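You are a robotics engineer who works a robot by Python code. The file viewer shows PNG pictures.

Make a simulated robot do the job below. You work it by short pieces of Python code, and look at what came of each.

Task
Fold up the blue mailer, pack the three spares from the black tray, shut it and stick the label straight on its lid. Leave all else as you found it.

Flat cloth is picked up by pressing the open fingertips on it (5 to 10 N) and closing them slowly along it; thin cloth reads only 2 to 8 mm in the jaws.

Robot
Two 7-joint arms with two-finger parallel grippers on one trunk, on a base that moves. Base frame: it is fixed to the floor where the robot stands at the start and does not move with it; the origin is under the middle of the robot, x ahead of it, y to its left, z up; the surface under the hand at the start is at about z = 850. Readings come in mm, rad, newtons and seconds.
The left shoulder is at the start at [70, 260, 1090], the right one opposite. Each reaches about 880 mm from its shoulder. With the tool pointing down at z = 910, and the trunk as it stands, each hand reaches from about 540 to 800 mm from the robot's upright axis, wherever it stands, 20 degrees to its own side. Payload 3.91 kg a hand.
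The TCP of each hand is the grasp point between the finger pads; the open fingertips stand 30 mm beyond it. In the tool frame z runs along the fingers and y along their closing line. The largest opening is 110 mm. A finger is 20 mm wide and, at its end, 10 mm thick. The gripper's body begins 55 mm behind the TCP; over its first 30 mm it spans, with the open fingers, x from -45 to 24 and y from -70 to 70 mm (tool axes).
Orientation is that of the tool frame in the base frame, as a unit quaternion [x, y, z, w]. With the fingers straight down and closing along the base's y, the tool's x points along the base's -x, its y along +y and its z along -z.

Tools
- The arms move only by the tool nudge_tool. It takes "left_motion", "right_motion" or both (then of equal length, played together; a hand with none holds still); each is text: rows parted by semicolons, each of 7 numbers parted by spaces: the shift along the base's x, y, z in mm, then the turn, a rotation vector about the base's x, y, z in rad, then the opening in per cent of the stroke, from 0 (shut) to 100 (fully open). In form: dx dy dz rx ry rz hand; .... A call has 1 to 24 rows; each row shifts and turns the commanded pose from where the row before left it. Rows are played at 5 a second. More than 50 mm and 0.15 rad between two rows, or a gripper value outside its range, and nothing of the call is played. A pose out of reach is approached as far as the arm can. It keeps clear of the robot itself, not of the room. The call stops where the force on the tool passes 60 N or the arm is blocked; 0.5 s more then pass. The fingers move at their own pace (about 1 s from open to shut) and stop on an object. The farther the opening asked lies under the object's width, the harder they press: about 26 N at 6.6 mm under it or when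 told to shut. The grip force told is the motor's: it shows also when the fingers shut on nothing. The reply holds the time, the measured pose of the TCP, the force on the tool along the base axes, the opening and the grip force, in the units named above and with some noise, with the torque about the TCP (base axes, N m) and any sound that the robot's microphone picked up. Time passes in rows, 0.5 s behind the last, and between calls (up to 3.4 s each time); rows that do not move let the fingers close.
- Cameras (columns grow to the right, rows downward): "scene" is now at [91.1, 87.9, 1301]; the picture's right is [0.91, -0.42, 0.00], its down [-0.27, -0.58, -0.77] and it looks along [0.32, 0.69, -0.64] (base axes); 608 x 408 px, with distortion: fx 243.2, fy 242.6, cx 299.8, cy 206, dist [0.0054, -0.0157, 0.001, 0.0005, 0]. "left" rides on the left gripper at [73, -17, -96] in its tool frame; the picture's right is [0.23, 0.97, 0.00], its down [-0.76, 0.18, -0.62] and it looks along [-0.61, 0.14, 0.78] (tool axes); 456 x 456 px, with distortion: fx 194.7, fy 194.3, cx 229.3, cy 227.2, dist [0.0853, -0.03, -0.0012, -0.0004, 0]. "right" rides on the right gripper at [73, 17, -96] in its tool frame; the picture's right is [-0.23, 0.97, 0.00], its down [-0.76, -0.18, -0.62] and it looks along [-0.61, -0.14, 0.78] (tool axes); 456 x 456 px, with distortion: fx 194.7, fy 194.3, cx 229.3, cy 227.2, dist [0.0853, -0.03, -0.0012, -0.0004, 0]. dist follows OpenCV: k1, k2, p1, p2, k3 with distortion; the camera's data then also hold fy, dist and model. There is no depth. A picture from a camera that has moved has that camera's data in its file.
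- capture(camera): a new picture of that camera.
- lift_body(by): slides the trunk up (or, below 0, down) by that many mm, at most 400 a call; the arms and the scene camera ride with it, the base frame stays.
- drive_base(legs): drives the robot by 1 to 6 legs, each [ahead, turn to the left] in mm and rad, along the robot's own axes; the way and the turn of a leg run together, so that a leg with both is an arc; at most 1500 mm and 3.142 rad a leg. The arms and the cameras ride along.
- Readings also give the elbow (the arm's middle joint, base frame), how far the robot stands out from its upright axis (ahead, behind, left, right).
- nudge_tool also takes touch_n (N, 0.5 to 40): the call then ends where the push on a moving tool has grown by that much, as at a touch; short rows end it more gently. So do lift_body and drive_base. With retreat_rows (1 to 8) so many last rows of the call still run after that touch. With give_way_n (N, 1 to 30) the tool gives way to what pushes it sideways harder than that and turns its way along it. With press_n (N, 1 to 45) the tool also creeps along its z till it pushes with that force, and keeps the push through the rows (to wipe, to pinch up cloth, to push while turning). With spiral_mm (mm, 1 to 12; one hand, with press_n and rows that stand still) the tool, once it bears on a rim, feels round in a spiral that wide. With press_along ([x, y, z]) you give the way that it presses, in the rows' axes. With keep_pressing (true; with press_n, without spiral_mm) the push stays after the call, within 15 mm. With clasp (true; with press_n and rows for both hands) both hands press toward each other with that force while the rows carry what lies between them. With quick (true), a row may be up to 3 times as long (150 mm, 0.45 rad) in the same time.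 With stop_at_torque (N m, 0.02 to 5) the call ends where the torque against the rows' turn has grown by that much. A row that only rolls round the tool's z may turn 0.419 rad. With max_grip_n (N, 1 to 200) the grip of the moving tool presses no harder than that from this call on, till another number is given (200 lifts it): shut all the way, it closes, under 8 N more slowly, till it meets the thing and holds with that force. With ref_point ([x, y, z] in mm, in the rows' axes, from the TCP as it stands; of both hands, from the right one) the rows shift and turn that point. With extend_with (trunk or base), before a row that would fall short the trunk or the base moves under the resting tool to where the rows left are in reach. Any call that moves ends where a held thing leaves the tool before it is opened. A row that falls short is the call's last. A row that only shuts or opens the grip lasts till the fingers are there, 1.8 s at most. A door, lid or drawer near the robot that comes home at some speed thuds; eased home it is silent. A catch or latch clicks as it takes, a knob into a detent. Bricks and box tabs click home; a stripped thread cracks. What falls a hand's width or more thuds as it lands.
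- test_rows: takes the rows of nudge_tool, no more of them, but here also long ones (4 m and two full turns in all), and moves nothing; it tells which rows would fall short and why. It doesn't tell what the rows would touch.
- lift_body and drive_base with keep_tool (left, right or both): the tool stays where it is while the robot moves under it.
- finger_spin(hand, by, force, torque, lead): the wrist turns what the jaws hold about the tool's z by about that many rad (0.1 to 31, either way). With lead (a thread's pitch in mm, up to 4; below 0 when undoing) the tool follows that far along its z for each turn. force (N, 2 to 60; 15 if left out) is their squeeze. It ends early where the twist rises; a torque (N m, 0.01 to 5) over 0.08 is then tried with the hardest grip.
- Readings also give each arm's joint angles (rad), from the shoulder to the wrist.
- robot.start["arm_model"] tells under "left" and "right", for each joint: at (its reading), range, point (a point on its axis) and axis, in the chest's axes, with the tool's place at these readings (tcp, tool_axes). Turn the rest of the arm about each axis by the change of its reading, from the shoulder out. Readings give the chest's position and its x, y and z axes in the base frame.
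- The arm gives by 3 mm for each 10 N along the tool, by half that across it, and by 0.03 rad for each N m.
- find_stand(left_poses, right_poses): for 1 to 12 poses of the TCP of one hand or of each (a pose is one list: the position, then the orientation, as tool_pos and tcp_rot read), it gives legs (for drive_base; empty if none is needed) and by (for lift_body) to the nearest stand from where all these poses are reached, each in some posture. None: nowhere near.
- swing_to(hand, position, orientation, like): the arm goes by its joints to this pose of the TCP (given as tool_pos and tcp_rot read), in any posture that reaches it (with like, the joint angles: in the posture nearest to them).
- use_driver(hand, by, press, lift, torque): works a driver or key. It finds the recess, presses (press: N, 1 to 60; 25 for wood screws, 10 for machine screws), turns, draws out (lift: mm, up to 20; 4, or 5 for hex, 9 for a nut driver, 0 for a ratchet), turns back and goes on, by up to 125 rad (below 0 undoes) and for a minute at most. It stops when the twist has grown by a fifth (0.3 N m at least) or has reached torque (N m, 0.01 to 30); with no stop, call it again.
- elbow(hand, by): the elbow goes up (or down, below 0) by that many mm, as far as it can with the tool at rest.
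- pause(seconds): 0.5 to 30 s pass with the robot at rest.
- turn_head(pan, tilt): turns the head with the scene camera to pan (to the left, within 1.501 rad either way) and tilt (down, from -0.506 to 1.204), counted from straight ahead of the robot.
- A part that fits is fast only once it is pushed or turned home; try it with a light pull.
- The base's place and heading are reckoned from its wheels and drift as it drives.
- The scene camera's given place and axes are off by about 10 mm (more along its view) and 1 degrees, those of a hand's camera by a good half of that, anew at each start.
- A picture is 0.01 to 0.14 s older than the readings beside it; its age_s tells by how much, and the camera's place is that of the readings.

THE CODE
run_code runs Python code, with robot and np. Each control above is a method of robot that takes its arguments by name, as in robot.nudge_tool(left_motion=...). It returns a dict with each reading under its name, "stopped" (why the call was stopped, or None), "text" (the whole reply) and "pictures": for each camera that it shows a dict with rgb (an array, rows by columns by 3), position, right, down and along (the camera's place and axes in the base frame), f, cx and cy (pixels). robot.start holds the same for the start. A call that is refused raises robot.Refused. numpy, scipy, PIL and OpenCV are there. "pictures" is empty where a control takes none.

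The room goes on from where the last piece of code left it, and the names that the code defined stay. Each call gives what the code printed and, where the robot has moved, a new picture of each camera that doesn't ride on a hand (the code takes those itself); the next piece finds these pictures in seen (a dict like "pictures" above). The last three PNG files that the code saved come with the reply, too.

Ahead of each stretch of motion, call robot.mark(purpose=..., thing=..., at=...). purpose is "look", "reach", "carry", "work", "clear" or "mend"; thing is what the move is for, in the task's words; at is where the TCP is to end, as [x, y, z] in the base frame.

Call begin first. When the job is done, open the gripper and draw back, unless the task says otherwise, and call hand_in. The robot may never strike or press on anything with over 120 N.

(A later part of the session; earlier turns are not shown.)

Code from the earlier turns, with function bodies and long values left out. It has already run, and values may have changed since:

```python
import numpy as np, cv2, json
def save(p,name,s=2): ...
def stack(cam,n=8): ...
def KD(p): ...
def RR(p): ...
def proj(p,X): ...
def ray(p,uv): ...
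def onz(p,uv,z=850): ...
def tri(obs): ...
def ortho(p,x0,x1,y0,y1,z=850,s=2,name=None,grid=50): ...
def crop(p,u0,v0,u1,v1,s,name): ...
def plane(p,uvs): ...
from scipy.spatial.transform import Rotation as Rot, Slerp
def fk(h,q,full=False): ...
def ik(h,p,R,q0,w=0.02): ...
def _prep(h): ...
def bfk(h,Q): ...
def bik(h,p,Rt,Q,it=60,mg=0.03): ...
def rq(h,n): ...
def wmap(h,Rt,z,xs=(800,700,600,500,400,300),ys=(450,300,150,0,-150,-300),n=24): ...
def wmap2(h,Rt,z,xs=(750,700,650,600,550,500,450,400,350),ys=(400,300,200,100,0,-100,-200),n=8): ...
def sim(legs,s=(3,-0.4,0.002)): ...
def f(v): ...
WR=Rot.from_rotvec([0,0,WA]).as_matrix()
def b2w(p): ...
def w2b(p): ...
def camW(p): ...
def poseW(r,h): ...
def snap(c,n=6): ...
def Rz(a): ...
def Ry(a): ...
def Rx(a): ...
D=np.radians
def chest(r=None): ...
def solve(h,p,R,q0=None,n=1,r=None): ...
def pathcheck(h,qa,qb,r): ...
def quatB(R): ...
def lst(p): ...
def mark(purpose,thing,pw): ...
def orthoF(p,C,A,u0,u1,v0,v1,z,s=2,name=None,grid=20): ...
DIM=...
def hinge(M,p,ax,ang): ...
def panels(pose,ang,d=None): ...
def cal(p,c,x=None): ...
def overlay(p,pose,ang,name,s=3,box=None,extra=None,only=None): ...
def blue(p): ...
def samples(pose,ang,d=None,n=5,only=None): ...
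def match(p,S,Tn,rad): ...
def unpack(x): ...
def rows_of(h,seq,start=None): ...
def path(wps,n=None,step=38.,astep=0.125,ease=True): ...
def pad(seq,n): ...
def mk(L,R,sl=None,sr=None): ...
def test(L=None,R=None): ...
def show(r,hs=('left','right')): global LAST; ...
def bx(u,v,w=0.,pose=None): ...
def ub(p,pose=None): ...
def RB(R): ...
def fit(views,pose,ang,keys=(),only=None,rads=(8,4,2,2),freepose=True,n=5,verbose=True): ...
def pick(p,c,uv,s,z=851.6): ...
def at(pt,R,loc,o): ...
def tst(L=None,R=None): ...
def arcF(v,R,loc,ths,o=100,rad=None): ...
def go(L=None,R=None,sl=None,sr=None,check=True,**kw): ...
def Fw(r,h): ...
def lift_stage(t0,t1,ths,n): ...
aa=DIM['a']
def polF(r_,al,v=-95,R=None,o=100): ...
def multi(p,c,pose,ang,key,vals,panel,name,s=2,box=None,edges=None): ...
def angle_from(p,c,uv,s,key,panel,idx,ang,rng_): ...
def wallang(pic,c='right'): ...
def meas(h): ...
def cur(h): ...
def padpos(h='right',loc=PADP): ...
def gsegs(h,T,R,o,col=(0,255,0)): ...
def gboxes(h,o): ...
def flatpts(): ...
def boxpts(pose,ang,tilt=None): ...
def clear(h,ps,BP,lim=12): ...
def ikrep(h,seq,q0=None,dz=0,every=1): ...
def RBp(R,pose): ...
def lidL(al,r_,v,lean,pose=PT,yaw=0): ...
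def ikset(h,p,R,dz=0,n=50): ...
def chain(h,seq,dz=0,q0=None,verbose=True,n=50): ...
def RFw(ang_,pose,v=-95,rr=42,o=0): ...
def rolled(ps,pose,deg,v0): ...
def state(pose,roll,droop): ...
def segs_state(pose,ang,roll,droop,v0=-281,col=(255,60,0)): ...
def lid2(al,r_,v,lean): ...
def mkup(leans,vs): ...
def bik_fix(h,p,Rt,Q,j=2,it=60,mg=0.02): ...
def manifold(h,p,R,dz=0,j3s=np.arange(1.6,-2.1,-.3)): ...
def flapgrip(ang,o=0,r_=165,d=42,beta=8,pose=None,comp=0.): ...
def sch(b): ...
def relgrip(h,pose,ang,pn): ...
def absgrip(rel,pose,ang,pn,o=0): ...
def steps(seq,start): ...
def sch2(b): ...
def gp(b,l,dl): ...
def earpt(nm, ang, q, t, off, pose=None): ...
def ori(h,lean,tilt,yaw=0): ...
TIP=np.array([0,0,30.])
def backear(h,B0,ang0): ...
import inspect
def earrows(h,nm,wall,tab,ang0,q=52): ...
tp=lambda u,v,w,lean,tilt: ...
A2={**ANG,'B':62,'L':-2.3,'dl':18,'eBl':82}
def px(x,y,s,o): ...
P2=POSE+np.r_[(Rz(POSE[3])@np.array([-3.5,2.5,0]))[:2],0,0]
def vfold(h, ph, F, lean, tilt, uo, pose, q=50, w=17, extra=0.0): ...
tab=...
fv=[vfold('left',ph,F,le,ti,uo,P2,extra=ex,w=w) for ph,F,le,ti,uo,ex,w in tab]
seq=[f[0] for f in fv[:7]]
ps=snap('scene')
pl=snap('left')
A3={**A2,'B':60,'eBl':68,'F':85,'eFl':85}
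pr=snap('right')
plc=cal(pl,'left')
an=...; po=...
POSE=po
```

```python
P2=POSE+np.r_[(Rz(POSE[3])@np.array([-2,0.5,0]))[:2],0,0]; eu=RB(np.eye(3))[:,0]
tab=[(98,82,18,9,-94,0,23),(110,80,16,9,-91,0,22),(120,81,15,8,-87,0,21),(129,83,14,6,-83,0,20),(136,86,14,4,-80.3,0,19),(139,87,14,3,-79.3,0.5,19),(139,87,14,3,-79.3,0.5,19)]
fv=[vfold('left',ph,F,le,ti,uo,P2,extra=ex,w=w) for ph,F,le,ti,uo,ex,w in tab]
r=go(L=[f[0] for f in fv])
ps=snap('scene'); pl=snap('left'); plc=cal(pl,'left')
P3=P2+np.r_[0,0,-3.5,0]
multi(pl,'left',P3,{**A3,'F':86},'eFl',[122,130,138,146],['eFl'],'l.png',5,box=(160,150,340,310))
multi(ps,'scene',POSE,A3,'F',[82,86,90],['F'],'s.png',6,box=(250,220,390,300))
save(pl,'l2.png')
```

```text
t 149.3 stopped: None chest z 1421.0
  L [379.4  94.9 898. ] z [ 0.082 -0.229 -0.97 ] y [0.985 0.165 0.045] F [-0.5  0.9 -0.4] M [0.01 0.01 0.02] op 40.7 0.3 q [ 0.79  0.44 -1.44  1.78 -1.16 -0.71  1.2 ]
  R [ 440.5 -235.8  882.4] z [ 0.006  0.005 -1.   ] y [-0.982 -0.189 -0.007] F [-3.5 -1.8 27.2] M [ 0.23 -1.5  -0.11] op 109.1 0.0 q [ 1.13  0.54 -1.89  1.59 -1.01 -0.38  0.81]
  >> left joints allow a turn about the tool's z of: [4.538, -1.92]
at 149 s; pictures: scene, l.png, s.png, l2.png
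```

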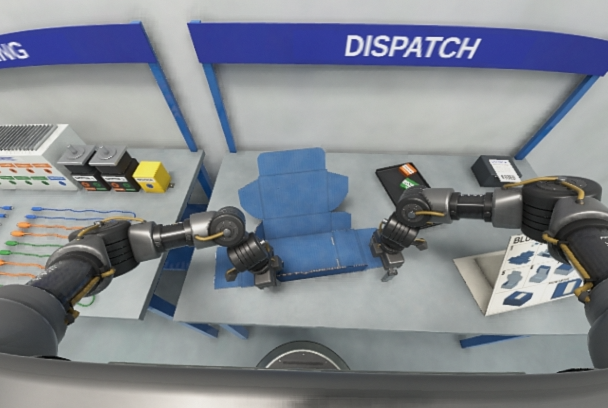

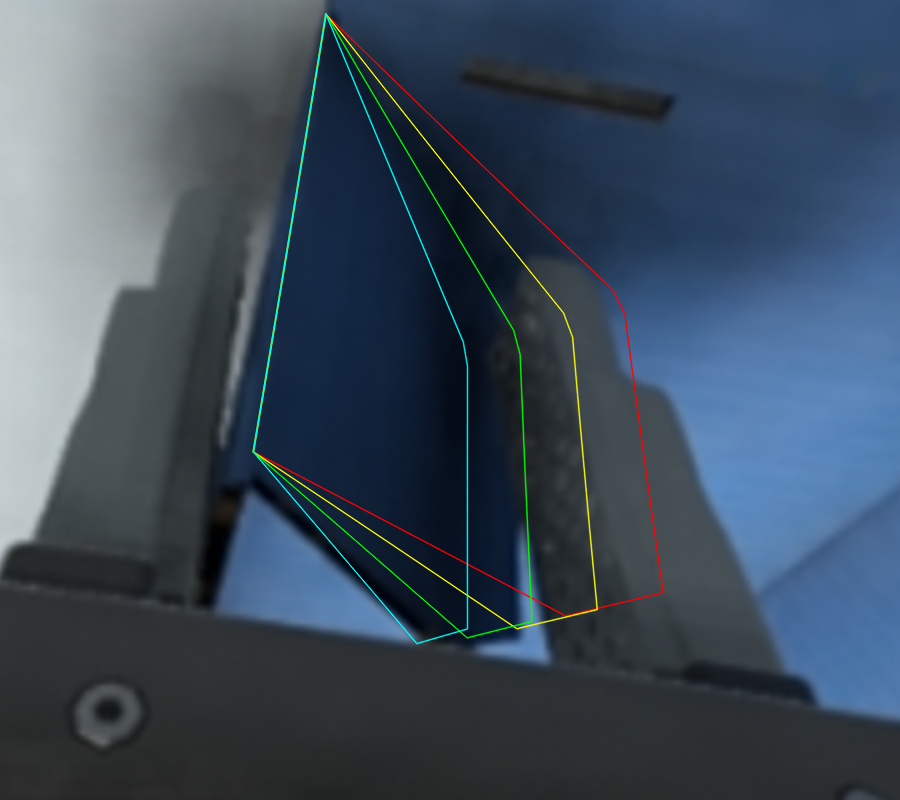

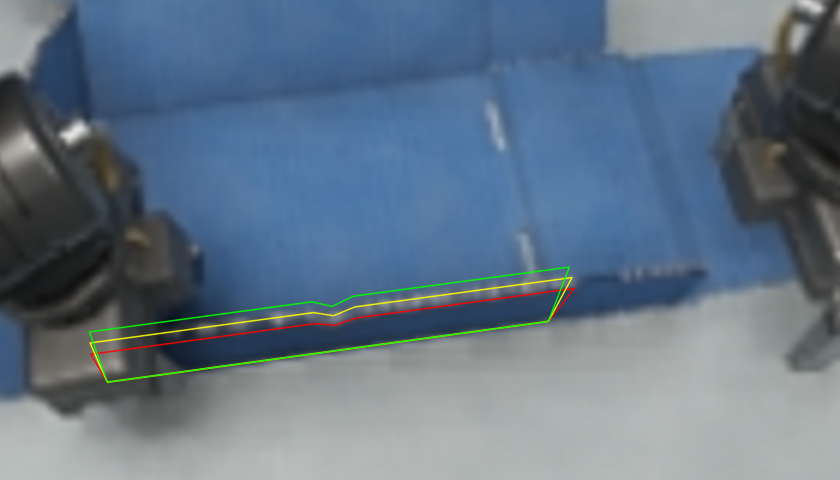

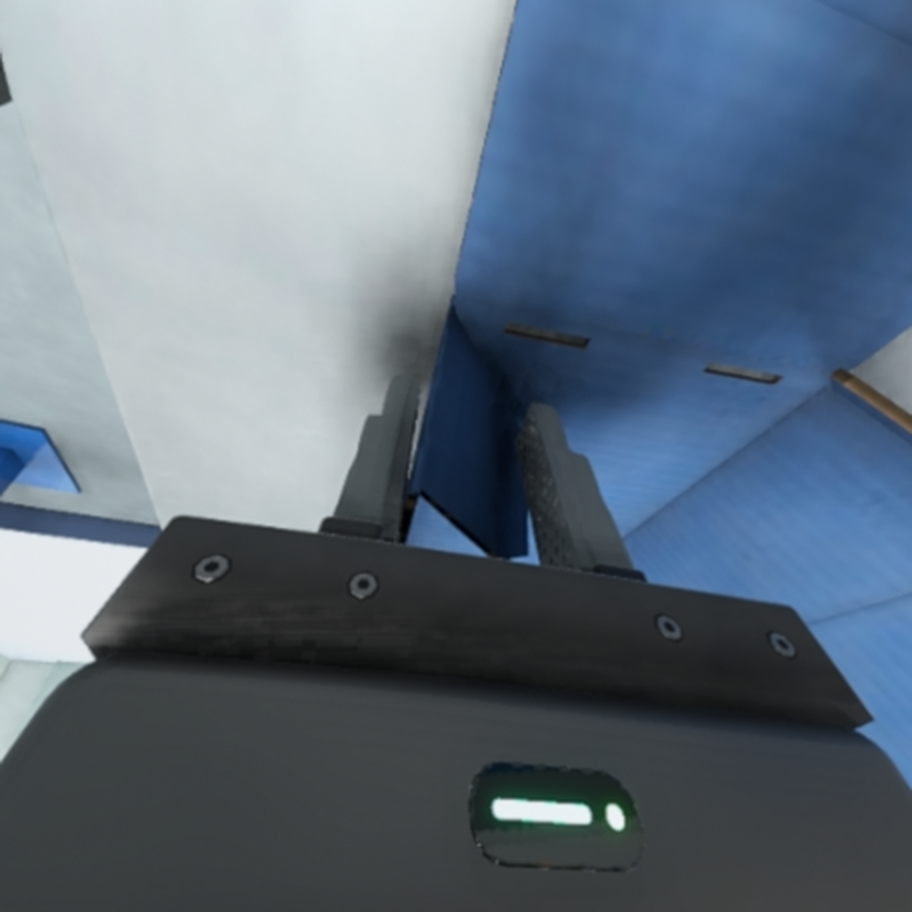

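```python
tab=[(130,87,14,3,-79.5,0,19),(119,87,15,3,-79.5,0,20),(108,86,16,4,-80.5,0,21),(98,84,17,6,-83,0,22),(89,82,19,8,-88,0,23),(81,81,21,9,-93,0,24),(74,81,22,9,-95,0,25),(62,81,24,9,-95,0,28)]
rel_=[vfold('left',ph,F,le,ti,uo,P2,extra=ex,w=w,q=46) for ph,F,le,ti,uo,ex,w in tab]
for p,a in rel_: print(ub(p[0]+30*p[1][:,2],P2).round(0),round(p[2]),a['F'],a['eFl'],clear('left',p,boxpts(P2,{**a,'B':59,'eBl':68}),6))
def sideR(h,el,pose=None):
    # closing line in the v-w plane, camera toward the robot, elevation el (90 = straight down)
    pose=POSE if pose is None else pose; s=1 if h=='left' else -1
    z=np.array([0,-s*np.cos(D(el)),-np.sin(D(el))]); x=np.array([-1.,0,0])
    return Rz(pose[3])@np.c_[x,np.cross(z,x),z]
def fgrip(h,ang,o=0,t=92,d=19,pose=None,beta=0):
    pose=POSE if pose is None else pose; s=1 if h=='left' else -1
    M=panels(pose,ang)['L'][0]; er,ev=M[:3,0],M[:3,1]
    T=(M@np.array([aa+DIM['hb']+t,s*(110+d),0,1]))[:3]
    z=-s*np.cos(D(beta))*ev+np.sin(D(beta))*er; x=-(np.cos(D(beta))*er+s*np.sin(D(beta))*ev)
    return (T,np.c_[x,np.cross(z,x),z],o)
ANG={'F':81,'B':59,'L':-2,'dl':20,'eBl':68,'eFl':81}
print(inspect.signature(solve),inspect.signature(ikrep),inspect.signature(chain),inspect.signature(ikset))
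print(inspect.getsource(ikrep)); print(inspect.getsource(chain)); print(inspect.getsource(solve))
```

```text
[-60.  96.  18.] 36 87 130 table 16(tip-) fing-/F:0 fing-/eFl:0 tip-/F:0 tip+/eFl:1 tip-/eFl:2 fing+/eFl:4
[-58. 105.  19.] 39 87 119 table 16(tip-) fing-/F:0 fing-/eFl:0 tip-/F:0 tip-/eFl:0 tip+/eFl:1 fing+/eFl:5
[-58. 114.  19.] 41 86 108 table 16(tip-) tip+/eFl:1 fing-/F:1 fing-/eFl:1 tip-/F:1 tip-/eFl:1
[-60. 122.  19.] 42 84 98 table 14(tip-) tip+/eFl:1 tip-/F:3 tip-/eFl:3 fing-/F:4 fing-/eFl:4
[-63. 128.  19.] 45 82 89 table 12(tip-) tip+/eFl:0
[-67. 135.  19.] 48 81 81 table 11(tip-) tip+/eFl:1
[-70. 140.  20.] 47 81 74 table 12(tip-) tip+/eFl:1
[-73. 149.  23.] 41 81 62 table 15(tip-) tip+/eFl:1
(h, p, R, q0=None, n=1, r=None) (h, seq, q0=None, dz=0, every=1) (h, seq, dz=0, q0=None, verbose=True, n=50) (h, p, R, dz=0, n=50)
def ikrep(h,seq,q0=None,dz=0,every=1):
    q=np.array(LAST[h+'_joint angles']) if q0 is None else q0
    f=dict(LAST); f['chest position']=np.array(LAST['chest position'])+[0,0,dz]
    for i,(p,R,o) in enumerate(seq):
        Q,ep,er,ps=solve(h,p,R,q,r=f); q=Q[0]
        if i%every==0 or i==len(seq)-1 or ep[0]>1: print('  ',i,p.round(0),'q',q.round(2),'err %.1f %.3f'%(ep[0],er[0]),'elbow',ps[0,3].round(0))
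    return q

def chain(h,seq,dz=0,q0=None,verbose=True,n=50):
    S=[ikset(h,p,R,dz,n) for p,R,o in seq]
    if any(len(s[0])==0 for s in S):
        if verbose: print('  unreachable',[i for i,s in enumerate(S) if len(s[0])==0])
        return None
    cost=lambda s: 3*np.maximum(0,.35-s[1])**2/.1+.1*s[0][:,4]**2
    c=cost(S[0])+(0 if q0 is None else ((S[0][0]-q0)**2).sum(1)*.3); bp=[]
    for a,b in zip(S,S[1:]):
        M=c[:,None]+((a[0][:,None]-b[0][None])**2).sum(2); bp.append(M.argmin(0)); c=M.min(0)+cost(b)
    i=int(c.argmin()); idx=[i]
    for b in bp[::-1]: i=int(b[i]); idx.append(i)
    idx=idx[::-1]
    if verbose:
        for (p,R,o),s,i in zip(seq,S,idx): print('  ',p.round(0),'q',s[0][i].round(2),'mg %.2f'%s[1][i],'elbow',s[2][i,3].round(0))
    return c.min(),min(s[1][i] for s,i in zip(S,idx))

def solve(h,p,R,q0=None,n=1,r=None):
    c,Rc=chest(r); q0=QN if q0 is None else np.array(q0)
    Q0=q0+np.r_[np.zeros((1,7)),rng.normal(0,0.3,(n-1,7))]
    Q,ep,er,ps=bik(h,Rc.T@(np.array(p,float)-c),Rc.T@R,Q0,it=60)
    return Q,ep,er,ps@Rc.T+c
at 149 s; pictures: none, as the robot has not moved
```

```python
mark('clear','front-left ear of the mailer',rel_[-1][0][0])
r=go(L=[f[0] for f in rel_])
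ps=snap('scene'); pl=snap('left'); pr=snap('right')
P3=P2+np.r_[0,0,-3.5,0]
multi(pl,'left',P3,ANG,'eFl',[70,76,82,88],['eFl'],'l.png',5,box=(180,160,380,310))
multi(ps,'scene',POSE,ANG,'F',[78,82,86],['F','eFl'],'s.png',6,box=(240,220,390,300))
po,an=fit([('scene',ps),('right',pr)],POSE,ANG,keys=('B','L'),only=['L','T','dr','dl','eBr','Ir','Or','Il','Ol'])
overlay(cal(ps,'scene'),po,an,'s2.png',4,box=(190,130,420,310))
```

```text
t 152.3 stopped: None chest z 1421.0
  L [351.6 160.4 902.4] z [ 0.207 -0.376 -0.903] y [0.975 0.158 0.157] F [-0.3  0.2 -0.5] M [ 0.02  0.03 -0.02] op 45.5 0.0 q [ 0.62  0.76 -1.4   1.99 -0.71 -0.71  0.76]
  R [ 440.6 -235.8  882.4] z [ 0.009  0.002 -1.   ] y [-0.982 -0.189 -0.009] F [-3.7 -1.6 26.7] M [ 0.23 -1.47 -0.14] op 109.1 0.1 q [ 1.13  0.54 -1.89  1.59 -1.01 -0.38  0.81]
  >> left joints allow a turn about the tool's z of: [4.014, -2.443]
fit [75, 16] rms 0.34 [457.1  14.4 851.5] yaw 9.48 {'B': 56.8, 'L': 1.4}
at 152 s; pictures: scene, l.png, s.png, s2.png
```

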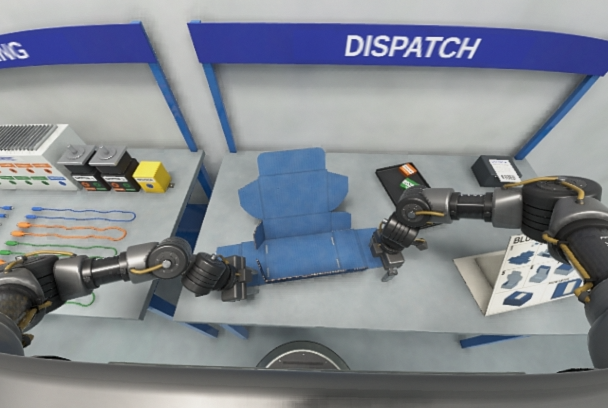

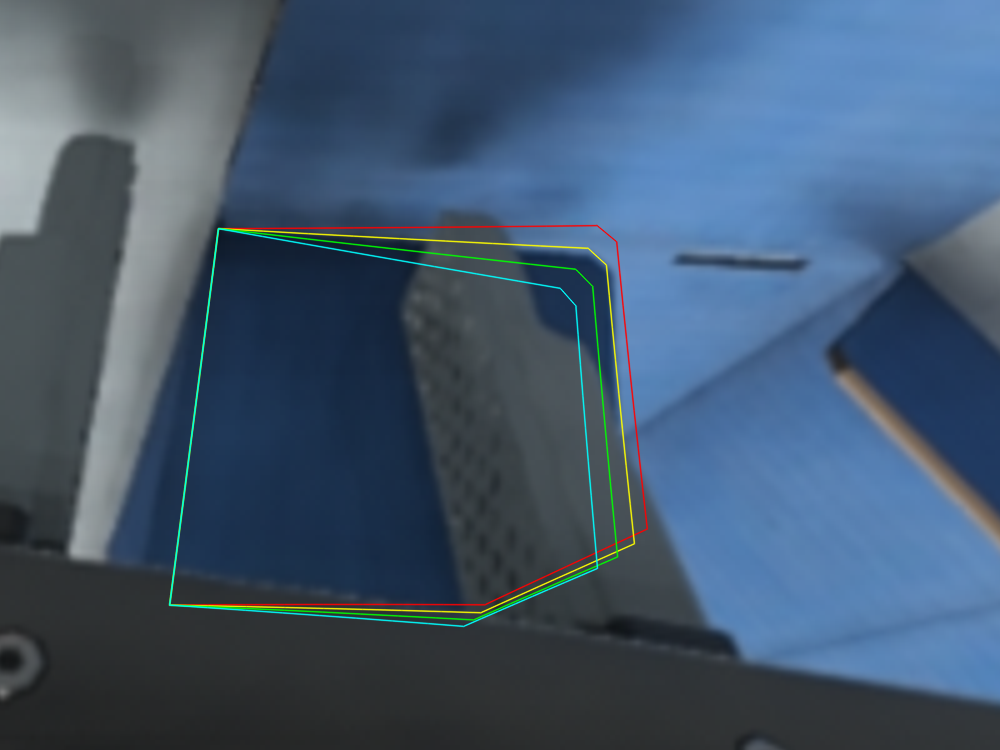

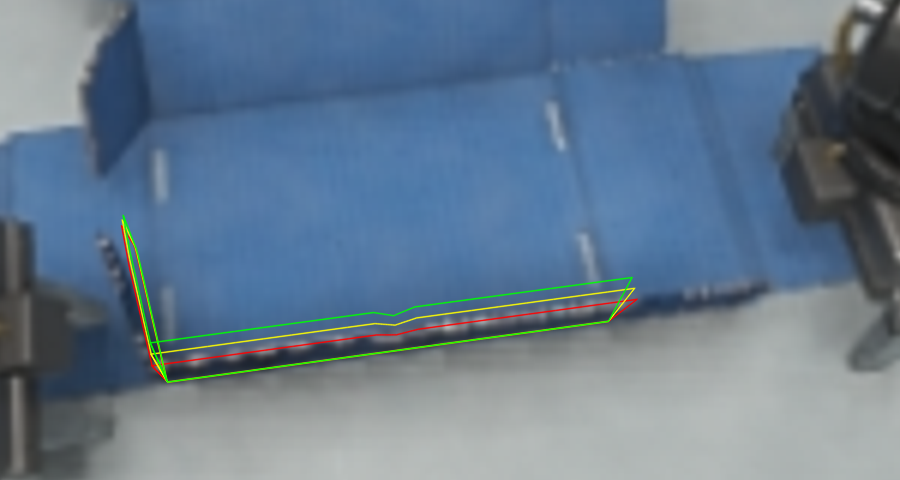

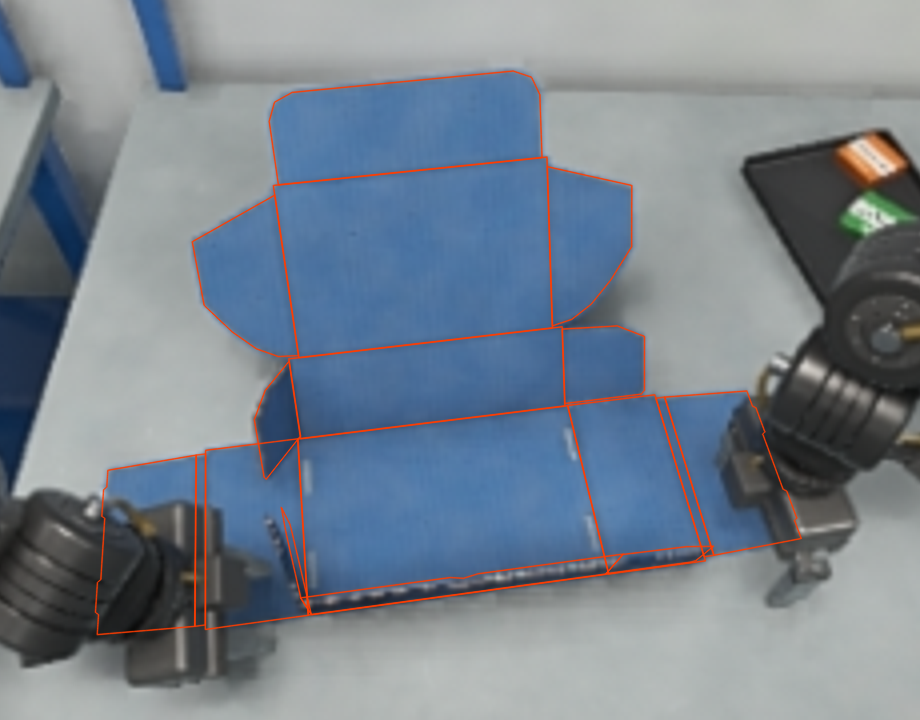

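```python
POSE=po; ANG={'F':79,'B':57.5,'L':0,'dl':20,'eBl':68,'eFl':72}; eu=RB(np.eye(3))[:,0]; ev=RB(np.eye(3))[:,1]
g=fgrip('right',ANG,45); pre=fgrip('right',ANG,45,d=118)
s0=cur('right'); m0=meas('right')
w1=(m0[0]+np.r_[5,-4,30],m0[1],90)
mid=(0.5*(w1[0]+pre[0])+np.r_[0,-25,25],Slerp([0,1],Rot.from_matrix([m0[1],pre[1]]))(0.5).as_matrix(),60)
Rseq=path([s0,w1,mid,pre,fgrip('right',ANG,45,d=85)],n=20)
BP=boxpts(POSE,ANG)
print(steps(Rseq,s0))
for p in Rseq[::2]+[g]: print(ub(p[0]).round(0),clear('right',p,BP))
q=ikrep('right',Rseq+[g],every=3)
print(tst(R=Rseq+[fgrip('right',ANG,45,d=50),g]))
for B in (70,88): q=ikrep('right',[fgrip('right',{**ANG,'B':B})],q0=q)
Lr=at(bx(-25,312,20),ori('left',52,0),TIP,0)
Lseq=path([cur('left'),at(bx(-62,205,30),ori('left',32,6),TIP,25),Lr],n=20)
for p in Lseq[::3]: print(ub(p[0]).round(0),clear('left',p,BP))
ikrep('left',Lseq,every=5); print(tst(L=Lseq))
```

```text
(np.float64(23.502509641274614), 0.10096209024842007)
[ -56. -247.   42.] table 13(tip-) tip-/Ir:10
[ -44. -250.   78.] table 47(tip-) 
[ -20. -254.   99.] table 64(tip-) 
[  10. -258.  114.] table 77(tip-) 
[  40. -262.  123.] table 85(tip-) 
[  69. -264.  130.] table 92(tip-) 
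[ 103. -263.  135.] table 99(tip-) 
[ 137. -256.  139.] table 88(cam) 
[ 161. -241.  142.] table 71(cam) 
[ 168. -209.  142.] table 61(cam) 
[ 167. -129.  142.] table 61(cam) body/dr:6
   0 [ 443. -238.  894.] q [ 1.16  0.54 -1.89  1.59 -1.05 -0.35  0.82] err 0.0 0.000 elbow [ 374. -428. 1277.]
   3 [ 466. -240.  941.] q [ 1.21  0.65 -1.79  1.59 -1.02 -0.1   0.76] err 0.0 0.000 elbow [ 364. -463. 1303.]
   6 [ 509. -238.  965.] q [ 1.22  0.64 -1.72  1.31 -1.    0.31  0.63] err 0.0 0.000 elbow [ 367. -461. 1306.]
   9 [ 554. -236.  978.] q [ 1.22  0.49 -1.79  0.83 -1.03  0.82  0.46] err 0.0 0.000 elbow [ 391. -411. 1296.]
   12 [ 602. -228.  987.] q [ 1.09  0.25 -2.14  0.18 -0.12  1.61  1.21] err 0.0 0.000 elbow [ 389. -328. 1234.]
   13 [ 619. -222.  989.] q [ 1.04  0.22 -2.03  0.06  0.    1.71  1.36] err 20.5 0.011 elbow [ 383. -313. 1219.]
   14 [ 635. -215.  991.] q [ 1.02  0.21 -1.94  0.06  0.    1.73  1.4 ] err 37.8 0.020 elbow [ 382. -311. 1217.]
   15 [ 647. -207.  992.] q [ 1.01  0.21 -1.85  0.06  0.    1.76  1.44] err 52.3 0.026 elbow [ 381. -307. 1214.]
   16 [ 656. -196.  993.] q [ 0.99  0.19 -1.76  0.06  0.    1.77  1.48] err 63.1 0.030 elbow [ 379. -302. 1211.]
   17 [ 660. -185.  994.] q [ 0.97  0.18 -1.67  0.06 -0.    1.79  1.51] err 69.6 0.031 elbow [ 377. -297. 1207.]
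   18 [ 657. -165.  994.] q [ 0.97  0.15 -1.66  0.06 -0.    1.77  1.52] err 65.8 0.029 elbow [ 377. -287. 1205.]
   19 [ 654. -150.  994.] q [ 0.96  0.14 -1.66  0.06 -0.    1.75  1.52] err 62.2 0.027 elbow [ 377. -280. 1204.]
   20 [643. -85. 994.] q [ 0.96  0.05 -1.66  0.06 -0.    1.67  1.52] err 50.2 0.022 elbow [ 376. -247. 1202.]
right hand would fall short: row 14, 15, 16, 17, 18 (row 14: the arm is stretched; short by 17.0 mm and 0.087 rad; the last pose is in reach with the trunk moved by -100.0 mm; with extend_with the robot looks for a place from which the rows are in reach)
   0 [ 611.  -91. 1010.] q [ 0.95  0.06 -1.66  0.06 -0.    1.69  1.29] err 17.4 0.006 elbow [ 374. -250. 1199.]
   0 [ 560.  -99. 1020.] q [ 0.82  0.07 -1.52  0.07  0.93  1.77  1.79] err 0.0 0.000 elbow [ 346. -253. 1164.]
[-79. 167.  52.] table 17(tip-) 
[-72. 195.  54.] table 22(tip-) 
[-64. 223.  55.] table 24(tip-) 
[-55. 251.  54.] table 24(tip-) 
[-46. 279.  51.] table 23(tip-) 
[-36. 307.  46.] table 19(tip-) 
[-26. 332.  40.] table 14(tip-) 
   0 [352. 166. 903.] q [ 0.61  0.78 -1.4   1.99 -0.69 -0.68  0.74] err 0.0 0.000 elbow [ 236.  504. 1185.]
   5 [356. 215. 907.] q [ 0.57  0.93 -1.36  1.94 -0.58 -0.41  0.61] err 0.0 0.000 elbow [ 206.  546. 1214.]
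   10 [362. 263. 905.] q [ 0.53  1.03 -1.33  1.82 -0.5  -0.08  0.51] err 0.0 0.000 elbow [ 183.  570. 1235.]
   15 [371. 311. 898.] q [ 0.51  1.07 -1.32  1.62 -0.47  0.27  0.42] err 0.0 0.000 elbow [ 174.  578. 1244.]
   19 [377. 341. 890.] q [ 0.52  1.06 -1.33  1.45 -0.48  0.5   0.37] err 0.0 0.000 elbow [ 177.  576. 1240.]
every row is in reach
at 152 s; pictures: scene
```

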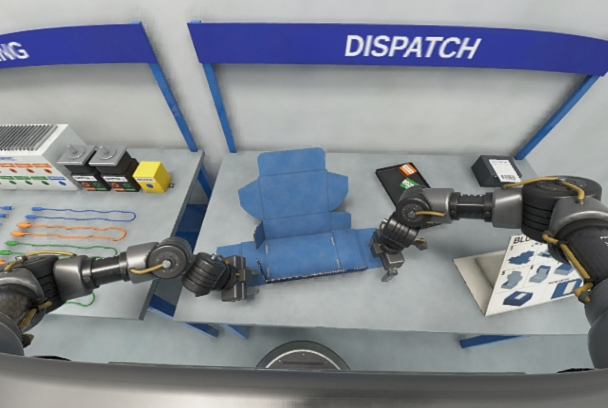

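```python
SA=np.array([305,-525,850.]); ST=np.array([445,-505,1085.]); SB=np.array([480,-485,850.]); dS=np.array([0.22,-0.975,0])*330
STP=np.array([a+(ST-a)*s+dS*t for a in(SA,SB) for s in np.linspace(0,1,14) for t in np.linspace(0,1,14)])
def standgap(ps,T):
    pts=np.concatenate([np.linspace(a,b,10) for a,b in zip(list(ps[1:]),list(ps[2:])+[T])])
    return np.linalg.norm(pts[:,None]-STP[None],axis=2).min()
def ik2(h,seq,dzs,q0=None,every=1):
    q=np.array(LAST[h+'_joint angles']) if q0 is None else q0
    dzs=np.broadcast_to(dzs,len(seq))
    for i,((p,R,o),dz) in enumerate(zip(seq,dzs)):
        f=dict(LAST); f['chest position']=np.array(LAST['chest position'])+[0,0,dz]
        Q,ep,er,ps=solve(h,p,R,q,r=f); q=Q[0]
        if i%every==0 or i==len(seq)-1 or ep[0]>1: print('  ',i,p.round(0),dz,'q',q.round(2),'err %.1f %.3f'%(ep[0],er[0]),'elbow',ps[0,3].round(0),'wrist',ps[0,5].round(0),'stand %.0f'%standgap(ps[0],p) if h=='right' else '')
    return q
print(robot.start['arm_model']['right'] if False else [j['range'] for j in robot.start['arm_model']['right']['joints']] if 'joints' in robot.start['arm_model']['right'] else robot.start['arm_model']['right'])
for DZ in (-110,-150):
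    seq=Rseq[:10]+[Rseq[9]]*3+Rseq[10:]+[g]+[fgrip('right',{**ANG,'B':B}) for B in (65,72,80,88)]
    dz=[0]*10+[DZ/3,2*DZ/3,DZ]+[DZ]*15
    ik2('right',seq,dz,every=3); print()
```

```text
{'at': [2.40751, -0.26686, -2.32129, 1.34966, -0.69586, 0.98018, -2.95833], 'range': [[-1.15192, 2.96706], [-0.40143, 2.56563], [-2.56563, 2.56563], [0.03491, 2.51327], [-1.46608, 1.46608], [-2.00713, 2.00713], [-3.00197, 3.00197]], 'point': [[69.8, -188.1, 0.0], [69.8, -260.4, 0.0], [143.2, -230.5, 81.3], [326.0, -138.8, 252.5], [461.3, 37.5, 178.9], [524.6, 49.2, 135.7], [524.6, 49.2, 80.7]], 'axis': [[0.0, -1.0, -0.0003], [0.7426, 0.0002, -0.6698], [0.6461, 0.2635, 0.7163], [-0.6635, 0.6578, 0.3565], [0.5476, 0.1023, 0.8305], [-0.1824, 0.9832, -0.0008], [0.0, -0.0008, -1.0]], 'slides': [False, False, False, False, False, False, False], 'tcp': [524.6, 49.1, -54.3], 'tool_axes': [[-1.0, -0.0001, 0.0], [-0.0001, 1.0, -0.0008], [0.0, -0.0008, -1.0]]}
   0 [ 443. -238.  894.] 0.0 q [ 1.16  0.54 -1.89  1.59 -1.05 -0.35  0.82] err 0.0 0.000 elbow [ 374. -428. 1277.] wrist [ 446. -238. 1084.] stand 207
   3 [ 466. -240.  941.] 0.0 q [ 1.21  0.65 -1.79  1.59 -1.02 -0.1   0.76] err 0.0 0.000 elbow [ 364. -463. 1303.] wrist [ 482. -278. 1126.] stand 209
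   6 [ 509. -238.  965.] 0.0 q [ 1.22  0.64 -1.72  1.31 -1.    0.31  0.63] err 0.0 0.000 elbow [ 367. -461. 1306.] wrist [ 543. -325. 1131.] stand 200
   9 [ 554. -236.  978.] 0.0 q [ 1.22  0.49 -1.79  0.83 -1.03  0.82  0.46] err 0.0 0.000 elbow [ 391. -411. 1296.] wrist [ 598. -365. 1111.] stand 201
   12 [ 554. -236.  978.] -110.0 q [ 1.36  0.65 -1.62  1.15 -1.18  0.7   0.61] err 0.0 0.000 elbow [ 380. -462. 1242.] wrist [ 598. -365. 1111.] stand 156
   15 [ 602. -228.  987.] -110.0 q [ 1.38  0.39 -1.99  0.58 -1.08  1.38  0.51] err 0.0 0.000 elbow [ 419. -375. 1232.] wrist [ 649. -389. 1075.] stand 184
   18 [ 647. -207.  992.] -110.0 q [ 1.17  0.27 -1.86  0.18 -0.    1.76  1.57] err 2.6 0.005 elbow [ 406. -330. 1157.] wrist [ 684. -388. 1031.] stand 165
   19 [ 656. -196.  993.] -110.0 q [ 1.13  0.22 -1.75  0.09 -0.    1.82  1.61] err 13.6 0.006 elbow [ 405. -310. 1147.] wrist [ 679. -380. 1019.] stand 177
   20 [ 660. -185.  994.] -110.0 q [ 1.1   0.2  -1.66  0.09 -0.    1.82  1.65] err 18.2 0.006 elbow [ 402. -304. 1140.] wrist [ 674. -369. 1004.] stand 182
   21 [ 657. -165.  994.] -110.0 q [ 1.1   0.18 -1.65  0.09 -0.    1.8   1.65] err 13.8 0.005 elbow [ 402. -294. 1138.] wrist [ 675. -350. 1000.] stand 194
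   22 [ 654. -150.  994.] -110.0 q [ 1.1   0.14 -1.65  0.06 -0.    1.79  1.65] err 11.4 0.002 elbow [ 403. -281. 1137.] wrist [ 676. -335.  998.] stand 208
   24 [ 624.  -89. 1004.] -110.0 q [ 1.    0.05 -1.51  0.06  0.87  1.76  2.31] err 0.0 0.000 elbow [ 386. -246. 1108.] wrist [ 656. -276. 1004.] stand 242
   26 [ 583.  -95. 1017.] -110.0 q [ 0.94  0.06 -1.26  0.16  1.44  1.98  2.62] err 4.6 0.009 elbow [ 379. -253. 1096.] wrist [ 620. -283. 1014.] stand 243
   27 [ 560.  -99. 1020.] -110.0 q [ 1.24  0.35 -2.5   0.82  1.44  0.83  2.12] err 0.0 0.000 elbow [ 401. -370. 1170.] wrist [ 591. -287. 1020.] stand 145

   0 [ 443. -238.  894.] 0.0 q [ 1.16  0.54 -1.89  1.59 -1.05 -0.35  0.82] err 0.0 0.000 elbow [ 374. -428. 1277.] wrist [ 446. -238. 1084.] stand 207
   3 [ 466. -240.  941.] 0.0 q [ 1.21  0.65 -1.79  1.59 -1.02 -0.1   0.76] err 0.0 0.000 elbow [ 364. -463. 1303.] wrist [ 482. -278. 1126.] stand 209
   6 [ 509. -238.  965.] 0.0 q [ 1.22  0.64 -1.72  1.31 -1.    0.31  0.63] err 0.0 0.000 elbow [ 367. -461. 1306.] wrist [ 543. -325. 1131.] stand 200
   9 [ 554. -236.  978.] 0.0 q [ 1.22  0.49 -1.79  0.83 -1.03  0.82  0.46] err 0.0 0.000 elbow [ 391. -411. 1296.] wrist [ 598. -365. 1111.] stand 201
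   12 [ 554. -236.  978.] -150.0 q [ 1.41  0.68 -1.58  1.22 -1.23  0.7   0.66] err 0.0 0.000 elbow [ 377. -472. 1222.] wrist [ 598. -365. 1111.] stand 140
   15 [ 602. -228.  987.] -150.0 q [ 1.44  0.44 -1.89  0.68 -1.19  1.3   0.5 ] err 0.0 0.000 elbow [ 417. -394. 1218.] wrist [ 649. -389. 1075.] stand 166
   18 [ 647. -207.  992.] -150.0 q [ 1.29  0.25 -1.98  0.2  -0.59  1.8   1.07] err 0.0 0.000 elbow [ 423. -325. 1158.] wrist [ 688. -388. 1030.] stand 180
   20 [ 660. -185.  994.] -150.0 q [ 1.16  0.25 -1.65  0.18 -0.    1.78  1.7 ] err 1.3 0.003 elbow [ 409. -321. 1120.] wrist [ 690. -372.  997.] stand 172
   21 [ 657. -165.  994.] -150.0 q [ 1.16  0.3  -1.64  0.37 -0.03  1.65  1.68] err 0.0 0.000 elbow [ 406. -343. 1124.] wrist [ 688. -352.  994.] stand 160
   24 [ 624.  -89. 1004.] -150.0 q [ 1.17  0.43 -1.65  0.9   0.01  1.25  1.58] err 0.0 0.000 elbow [ 395. -388. 1132.] wrist [ 656. -276. 1004.] stand 133
   27 [ 560.  -99. 1020.] -150.0 q [ 1.21  0.63 -1.78  1.32  0.18  1.03  1.26] err 0.0 0.000 elbow [ 368. -457. 1153.] wrist [ 591. -287. 1020.] stand 95
at 152 s; pictures: none, as the robot has not moved
```

```python
def ik3(h,seq,dxyz,q0=None,every=1):
    q=np.array(LAST[h+'_joint angles']) if q0 is None else q0
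    f=dict(LAST); f['chest position']=np.array(LAST['chest position'])+WR@np.array(dxyz,float)
    for i,(p,R,o) in enumerate(seq):
        Q,ep,er,ps=solve(h,p,R,q,r=f); q=Q[0]
        if i%every==0 or i==len(seq)-1 or ep[0]>1: print('  ',i,p.round(0),'q',q.round(2),'err %.1f %.3f'%(ep[0],er[0]),'elbow',ps[0,3].round(0),'wrist',ps[0,5].round(0),'stand %.0f'%standgap(ps[0],p) if h=='right' else '')
    return q
DX=90
pre=fgrip('right',ANG,45,d=112); preb=(pre[0]-np.r_[DX,0,0],pre[1],45)
mid=(0.45*w1[0]+0.55*preb[0]+np.r_[0,-10,25],Slerp([0,1],Rot.from_matrix([m0[1],pre[1]]))(0.5).as_matrix(),60)
Rseq=path([s0,w1,mid,preb],n=19)
print(steps(Rseq,s0))
for p in Rseq[::2]+[(preb[0]+np.r_[k,0,0],pre[1],45) for k in (30,60,90)]: print(ub(p[0]).round(0),clear('right',p,BP))
q=ik3('right',Rseq,[0,0,0],every=3)
q=ik3('right',[pre,g]+[fgrip('right',{**ANG,'B':B}) for B in (65,72,80,88)],[DX,0,0],q0=q)
print(tst(R=Rseq))
# left arm: whole side fold with the base moved
tp=lambda u,v,w,lean,tilt,o=0,yaw=0: at(bx(u,v,w),ori('left',lean,tilt,yaw),TIP,o)
key=[Lr,tp(-25,259,14,52,0),tp(-25,215,90,50,0),tp(-25,128,130,30,0),tp(-60,85,100,10,15),tp(-60,65,78,0,15),tp(-60,65,78,0,15,0,-45),tp(-25,90,80,0,0,0,-90),tp(-25,114,8,0,0,0,-90)]
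q=ik3('left',path([Lseq[-1]]+key,n=40),[DX,0,0],q0=np.array([0.52,1.06,-1.33,1.45,-0.48,0.5,0.37]),every=4)
print(key[-1][1].round(2))
```

```text
(np.float64(23.693257187542297), 0.10053445411712261)
[ -56. -247.   42.] table 12(tip-) tip-/Ir:10
[ -46. -249.   79.] table 48(tip-) 
[ -29. -247.  102.] table 67(tip-) 
[ -10. -243.  118.] table 80(tip-) 
[  10. -238.  128.] table 90(tip-) 
[  26. -233.  133.] table 96(tip-) 
[  41. -227.  137.] table 101(tip-) 
[  56. -220.  140.] table 90(cam) 
[  70. -212.  142.] table 71(cam) 
[  79. -207.  142.] table 61(cam) 
[ 108. -212.  142.] table 61(cam) 
[ 138. -217.  142.] table 61(cam) tip-/dr:9
[ 167. -222.  142.] table 61(cam) 
   0 [ 443. -238.  893.] q [ 1.16  0.54 -1.89  1.59 -1.05 -0.35  0.82] err 0.0 0.000 elbow [ 374. -428. 1277.] wrist [ 446. -238. 1083.] stand 207
   3 [ 460. -237.  943.] q [ 1.21  0.65 -1.79  1.62 -1.03 -0.11  0.78] err 0.0 0.000 elbow [ 363. -465. 1304.] wrist [ 476. -275. 1128.] stand 210
   6 [ 487. -227.  969.] q [ 1.2   0.68 -1.71  1.44 -0.99  0.24  0.7 ] err 0.0 0.000 elbow [ 359. -472. 1305.] wrist [ 521. -313. 1135.] stand 199
   9 [ 514. -215.  982.] q [ 1.17  0.63 -1.66  1.17 -0.97  0.61  0.62] err 0.0 0.000 elbow [ 364. -456. 1292.] wrist [ 558. -344. 1115.] stand 183
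   12 [ 535. -203.  989.] q [ 1.13  0.51 -1.71  0.84 -0.95  1.02  0.56] err 0.0 0.000 elbow [ 377. -416. 1271.] wrist [ 582. -364. 1078.] stand 172
   15 [ 555. -189.  993.] q [ 1.06  0.34 -1.84  0.45 -0.74  1.52  0.71] err 0.0 0.000 elbow [ 384. -356. 1236.] wrist [ 596. -370. 1031.] stand 172
   18 [ 569. -177.  994.] q [ 0.9   0.23 -1.68  0.18 -0.    1.75  1.44] err 0.9 0.002 elbow [ 359. -317. 1187.] wrist [ 599. -364.  994.] stand 161
   0 [ 659. -177.  994.] q [ 0.9   0.23 -1.68  0.18 -0.    1.75  1.44] err 0.9 0.002 elbow [ 449. -317. 1187.] wrist [ 689. -364.  994.] stand 192
   1 [643. -85. 994.] q [ 0.91  0.31 -1.68  0.65 -0.01  1.36  1.43] err 0.0 0.000 elbow [ 447. -345. 1193.] wrist [ 675. -273.  994.] stand 190
   2 [ 624.  -89. 1004.] q [ 0.92  0.41 -1.71  0.87  0.06  1.24  1.35] err 0.0 0.000 elbow [ 439. -383. 1201.] wrist [ 656. -276. 1004.] stand 164
   3 [ 605.  -92. 1012.] q [ 0.92  0.48 -1.75  1.02  0.12  1.16  1.25] err 0.0 0.000 elbow [ 433. -408. 1208.] wrist [ 637. -279. 1012.] stand 148
   4 [ 583.  -95. 1017.] q [ 0.94  0.55 -1.8   1.15  0.18  1.09  1.14] err 0.0 0.000 elbow [ 426. -430. 1215.] wrist [ 614. -283. 1017.] stand 137
   5 [ 560.  -99. 1020.] q [ 0.95  0.59 -1.86  1.26  0.24  1.03  1.01] err 0.0 0.000 elbow [ 420. -446. 1222.] wrist [ 591. -287. 1020.] stand 127
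every row is in reach
   0 [378. 336. 889.] q [ 0.31  1.17 -1.32  1.66 -0.31  0.41  0.34] err 0.0 0.000 elbow [ 216.  598. 1257.] wrist [ 353.  483. 1006.] 
   4 [391. 259. 937.] q [ 0.38  1.15 -1.29  1.93 -0.37  0.12  0.48] err 0.0 0.000 elbow [ 230.  594. 1255.] wrist [ 367.  404. 1057.] 
   8 [ 407.  174. 1002.] q [ 0.67  0.96 -1.3   2.26 -0.81 -0.44  0.99] err 0.0 0.000 elbow [ 312.  554. 1237.] wrist [ 388.  283. 1157.] 
   12 [389. 116. 997.] q [ 0.94  0.48 -1.61  2.36 -1.44 -0.89  1.87] err 0.0 0.000 elbow [ 438.  410. 1216.] wrist [ 353.  172. 1174.] 
   16 [379.  68. 960.] q [ 1.28 -0.17 -2.23  2.13 -1.44 -0.74  2.59] err 0.0 0.000 elbow [ 503.  175. 1297.] wrist [ 330.   65. 1143.] 
   20 [380.  67. 958.] q [ 1.29 -0.19 -2.25  2.11 -1.42 -0.7   2.29] err 0.0 0.000 elbow [ 503.  165. 1302.] wrist [ 331.   59. 1142.] 
   24 [380.  67. 958.] q [ 1.3  -0.2  -2.26  2.11 -1.4  -0.7   1.95] err 0.0 0.000 elbow [ 503.  162. 1305.] wrist [ 331.   59. 1142.] 
   28 [386.  70. 959.] q [ 1.32 -0.12 -2.23  2.11 -1.29 -0.67  1.46] err 0.0 0.000 elbow [ 513.  193. 1313.] wrist [ 348.   67. 1145.] 
   32 [408.  83. 961.] q [ 1.37  0.03 -2.19  2.07 -1.13 -0.55  0.86] err 0.0 0.000 elbow [ 523.  250. 1328.] wrist [ 391.   85. 1150.] 
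   36 [417. 104. 954.] q [ 1.38  0.12 -2.2   2.03 -1.05 -0.44  0.44] err 0.0 0.000 elbow [ 524.  282. 1333.] wrist [ 417.  103. 1144.] 
   39 [414. 123. 890.] q [ 1.25  0.17 -2.26  1.88 -0.93 -0.51  0.24] err 0.0 0.000 elbow [ 507.  301. 1284.] wrist [ 414.  123. 1080.] 
[[ 0.99  0.16  0.  ]
 [ 0.16 -0.99  0.  ]
 [ 0.    0.   -1.  ]]
at 152 s; pictures: scene
```

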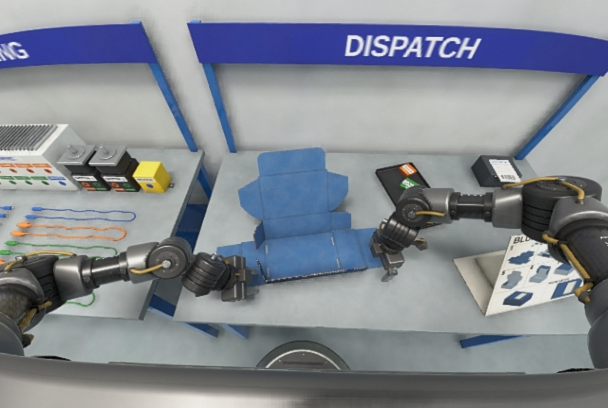

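```python
DX=80; PN=np.array([510,70,851.5,D(-3)])
def yawed(ps,deg,axis):
    return (ps[0],Rot.from_rotvec(np.array(axis)*D(deg)).as_matrix()@ps[1],ps[2])
er=panels(POSE,ANG)['L'][0][:3,0]
pre=yawed(fgrip('right',ANG,48,d=104),-11,er)
stop=(np.array([610,-205,992.]),Slerp([0,1],Rot.from_matrix([m0[1],pre[1]]))(0.72).as_matrix(),55)
stopb=(stop[0]-np.r_[DX,0,0],stop[1],55)
R1=path([s0,w1,stopb],n=16)
R2=path([stop,pre,yawed(fgrip('right',ANG,42,d=60),-4,er),fgrip('right',ANG,35,d=21)],n=12)
for p in R1[::3]+[stop]+R2: print(ub(p[0]).round(0),clear('right',p,BP))
print(steps(R1,s0),steps(R2,stop))
q=ik3('right',R1,[0,0,0],every=5)
q=ik3('right',R2+[fgrip('right',{**ANG,'B':B},pose=PN) for B in (70,80,88)],[DX,0,0],q0=q,every=2)
def oriP(h,lean,tilt,yaw,pose): return Rz(pose[3]-POSE[3])@ori(h,lean,tilt,yaw)
tpn=lambda u,v,w,lean,tilt,o=0,yaw=0,pose=PN: at(bx(u,v,w,pose),oriP('left',lean,tilt,yaw,pose),TIP,o)
Lr=tpn(-25,305,22,52,0); Lrb=(Lr[0]-np.r_[DX,0,0],Lr[1],0)
L1=path([cur('left'),tp(-55,215,32,32,6,25),Lrb],n=16)
for p in L1[::3]: print(p[0].round(0),clear('left',p,BP))
q=ik3('left',L1,[0,0,0],every=5)
key=[Lr,tpn(-25,259,14,52,0),tpn(-25,215,90,50,0),tpn(-25,128,130,30,0),tpn(-60,85,100,10,15),tpn(-60,65,78,0,15),tpn(-60,65,78,0,15,0,-45),tpn(-25,90,80,0,0,0,-90),tpn(-25,114,8,0,0,0,-90)]
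q=ik3('left',path(key,n=40),[DX,0,0],q0=q,every=4)
print(tst(L=L1,R=R1))
```

```text
[ -56. -246.   40.] table 10(tip-) tip-/Ir:7
[ -45. -250.   84.] table 52(tip-) 
[ -29. -251.  110.] table 75(tip-) 
[ -10. -248.  128.] table 91(tip-) 
[  14. -239.  138.] table 101(tip-) 
[  36. -228.  140.] table 105(tip-) 
[ 115. -242.  140.] table 105(tip-) 
[ 122. -243.  141.] table 106(tip-) 
[ 135. -243.  141.] table 103(cam) 
[ 145. -241.  141.] table 97(cam) 
[ 154. -237.  142.] table 90(cam) 
[ 160. -231.  142.] table 84(cam) 
[ 164. -224.  142.] table 78(cam) 
[ 167. -215.  142.] table 73(cam) 
[ 168. -200.  142.] table 69(cam) 
[ 167. -177.  142.] table 66(cam) 
[ 167. -156.  142.] table 64(cam) 
[ 167. -139.  142.] table 62(cam) 
[ 167. -131.  142.] table 61(cam) body/dr:8
(np.float64(22.802067025602827), 0.08746225671511443) (np.float64(23.605003119035796), 0.06748487600203035)
   0 [ 443. -238.  891.] q [ 1.15  0.54 -1.89  1.58 -1.05 -0.35  0.82] err 0.0 0.000 elbow [ 374. -427. 1275.] wrist [ 446. -237. 1081.] stand 206
   5 [ 464. -239.  953.] q [ 1.2   0.71 -1.75  1.61 -0.98 -0.02  0.78] err 0.0 0.000 elbow [ 350. -483. 1305.] wrist [ 481. -298. 1133.] stand 200
   10 [ 495. -228.  984.] q [ 1.13  0.75 -1.63  1.4  -0.88  0.43  0.75] err 0.0 0.000 elbow [ 335. -495. 1294.] wrist [ 522. -353. 1125.] stand 169
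   15 [ 530. -205.  992.] q [ 1.04  0.66 -1.54  1.11 -0.79  0.79  0.78] err 0.0 0.000 elbow [ 341. -468. 1262.] wrist [ 552. -370. 1084.] stand 138
   0 [ 618. -205.  992.] q [ 1.04  0.64 -1.54  1.05 -0.79  0.85  0.78] err 0.0 0.000 elbow [ 425. -460. 1259.] wrist [ 639. -373. 1078.] stand 160
   2 [ 640. -199.  993.] q [ 1.03  0.55 -1.55  0.85 -0.76  1.04  0.79] err 0.0 0.000 elbow [ 437. -431. 1248.] wrist [ 656. -377. 1058.] stand 162
   4 [ 653. -187.  993.] q [ 1.    0.48 -1.54  0.69 -0.71  1.19  0.83] err 0.0 0.000 elbow [ 442. -405. 1233.] wrist [ 662. -372. 1037.] stand 163
   6 [ 657. -171.  994.] q [ 0.95  0.42 -1.47  0.6  -0.67  1.27  0.88] err 0.0 0.000 elbow [ 439. -385. 1215.] wrist [ 659. -359. 1015.] stand 163
   8 [ 651. -132.  994.] q [ 0.96  0.3  -1.58  0.47 -0.58  1.42  0.95] err 0.0 0.000 elbow [ 450. -342. 1209.] wrist [ 669. -321. 1002.] stand 196
   10 [645. -95. 994.] q [ 0.95  0.21 -1.63  0.39 -0.5   1.49  1.01] err 0.0 0.000 elbow [ 453. -306. 1203.] wrist [ 674. -283.  995.] stand 225
   12 [ 638.  -66. 1010.] q [ 0.76  0.36 -1.05  0.87 -0.79  0.91  0.61] err 0.0 0.000 elbow [ 408. -368. 1168.] wrist [ 628. -256. 1010.] stand 162
   14 [ 586.  -63. 1020.] q [ 0.6   0.48 -0.96  1.22 -0.7   0.73  0.41] err 0.0 0.000 elbow [ 357. -411. 1145.] wrist [ 576. -253. 1020.] stand 132
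[352. 170. 904.] table 18(tip-) 
[360. 220. 909.] table 25(tip-) 
[371. 269. 908.] table 27(tip-) 
[386. 318. 905.] table 26(tip-) 
[406. 365. 899.] table 21(tip-) 
[422. 399. 892.] table 16(tip+) 
   0 [352. 170. 904.] q [ 0.61  0.79 -1.4   1.99 -0.68 -0.67  0.73] err 0.0 0.000 elbow [ 234.  508. 1187.] wrist [ 314.  244. 1074.] 
   5 [367. 253. 909.] q [ 0.58  1.   -1.34  1.87 -0.57 -0.2   0.54] err 0.0 0.000 elbow [ 196.  564. 1233.] wrist [ 338.  357. 1065.] 
   10 [392. 334. 904.] q [ 0.65  1.04 -1.35  1.52 -0.66  0.34  0.31] err 0.0 0.000 elbow [ 201.  573. 1252.] wrist [ 382.  465. 1041.] 
   15 [422. 399. 892.] q [ 0.83  0.89 -1.57  0.95 -0.85  0.86 -0.02] err 0.0 0.000 elbow [ 259.  535. 1244.] wrist [ 430.  549. 1009.] 
   0 [501. 384. 887.] q [ 0.8   0.88 -1.53  0.99 -0.83  0.82  0.01] err 0.0 0.000 elbow [ 336.  534. 1238.] wrist [ 509.  533. 1004.] 
   4 [498. 319. 945.] q [ 0.76  1.   -1.33  1.44 -0.83  0.51  0.26] err 0.0 0.000 elbow [ 309.  563. 1258.] wrist [ 506.  466. 1066.] 
   8 [ 494.  230. 1004.] q [ 0.89  0.93 -1.3   1.89 -0.99 -0.01  0.71] err 0.0 0.000 elbow [ 345.  548. 1272.] wrist [ 500.  337. 1161.] 
   12 [463. 183. 995.] q [ 0.93  0.76 -1.41  2.14 -1.16 -0.56  1.06] err 0.0 0.000 elbow [ 385.  501. 1250.] wrist [ 437.  242. 1174.] 
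   16 [446. 139. 959.] q [ 1.13  0.34 -1.86  2.08 -1.43 -0.83  1.72] err 0.0 0.000 elbow [ 474.  359. 1258.] wrist [ 397.  143. 1142.] 
   20 [446. 138. 958.] q [ 1.15  0.32 -1.89  2.08 -1.42 -0.82  1.42] err 0.0 0.000 elbow [ 478.  352. 1264.] wrist [ 397.  141. 1142.] 
   24 [446. 138. 958.] q [ 1.17  0.31 -1.91  2.08 -1.4  -0.82  1.08] err 0.0 0.000 elbow [ 481.  351. 1268.] wrist [ 397.  141. 1142.] 
   28 [453. 140. 959.] q [ 1.19  0.36 -1.89  2.05 -1.31 -0.72  0.63] err 0.0 0.000 elbow [ 480.  366. 1277.] wrist [ 416.  146. 1145.] 
   32 [478. 150. 961.] q [ 1.23  0.4  -1.87  1.94 -1.24 -0.52  0.13] err 0.0 0.000 elbow [ 482.  381. 1294.] wrist [ 462.  155. 1150.] 
   36 [490. 165. 954.] q [ 1.26  0.41 -1.88  1.84 -1.22 -0.39 -0.22] err 0.0 0.000 elbow [ 484.  385. 1302.] wrist [ 490.  165. 1144.] 
   39 [491. 185. 890.] q [ 1.14  0.43 -1.93  1.67 -1.07 -0.43 -0.42] err 0.0 0.000 elbow [ 465.  393. 1265.] wrist [ 491.  185. 1080.] 
every row is in reach
at 152 s; pictures: scene
```

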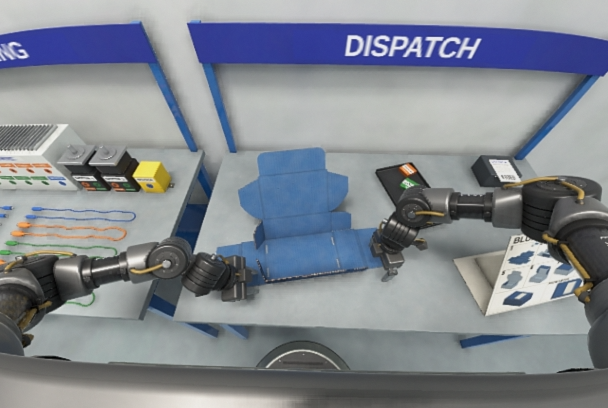

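```python
mark('reach','lid of the mailer (to hold it)',g[0])
r=go(L=L1,R=R1)
r=robot.drive_base(legs=[[DX,0]]); show(r)
print(r['robot x, y, heading'],b2w([r['robot x, y, heading'][0],r['robot x, y, heading'][1],0]))
ps=snap('scene'); pl=snap('left'); pr=snap('right')
overlay(cal(ps,'scene'),POSE,ANG,'s.png',4,box=(170,130,440,340))
overlay(cal(pr,'right'),POSE,ANG,'r.png',2)
```

```text
t 157.5 stopped: None chest z 1420.1
  L [423.9 400.1 892.1] z [-0.043 -0.788 -0.614] y [ 0.999 -0.053 -0.001] F [-0.3  0.  -0.2] M [0. 0. 0.] op 0.0 20.3 q [ 0.83  0.9  -1.57  0.96 -0.84  0.87 -0.01]
  R [ 526.6 -206.1  987.2] z [-0.132  0.87  -0.475] y [-0.928  0.06   0.367] F [ 0.1 -0.   0.1] M [ 0.01 -0.01 -0.03] op 60.2 0.1 q [ 1.03  0.66 -1.52  1.1  -0.83  0.8   0.74]
  >> left joints allow a turn about the tool's z of: [3.84, -3.491]
  >> right joints allow a turn about the tool's z of: [2.618, -4.538]
t 159.3 stopped: None chest z 1420.5
  L [503.1 399.8 892.2] z [-0.043 -0.788 -0.614] y [ 0.999 -0.053 -0.001] F [0.5 0.5 0.9] M [-0.02  0.01 -0.01] op 0.0 20.5 q [ 0.83  0.9  -1.57  0.96 -0.84  0.87 -0.01]
  R [ 607.7 -205.7  988.1] z [-0.132  0.869 -0.476] y [-0.929  0.059  0.366] F [-0.6 -0.1  1.4] M [-0.03 -0.04 -0.04] op 60.2 0.1 q [ 1.03  0.66 -1.52  1.09 -0.83  0.8   0.74]
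[-48.0, 450.0, 0.325] [82.856  0.913  0.   ]
at 159 s; pictures: scene, s.png, r.png
```

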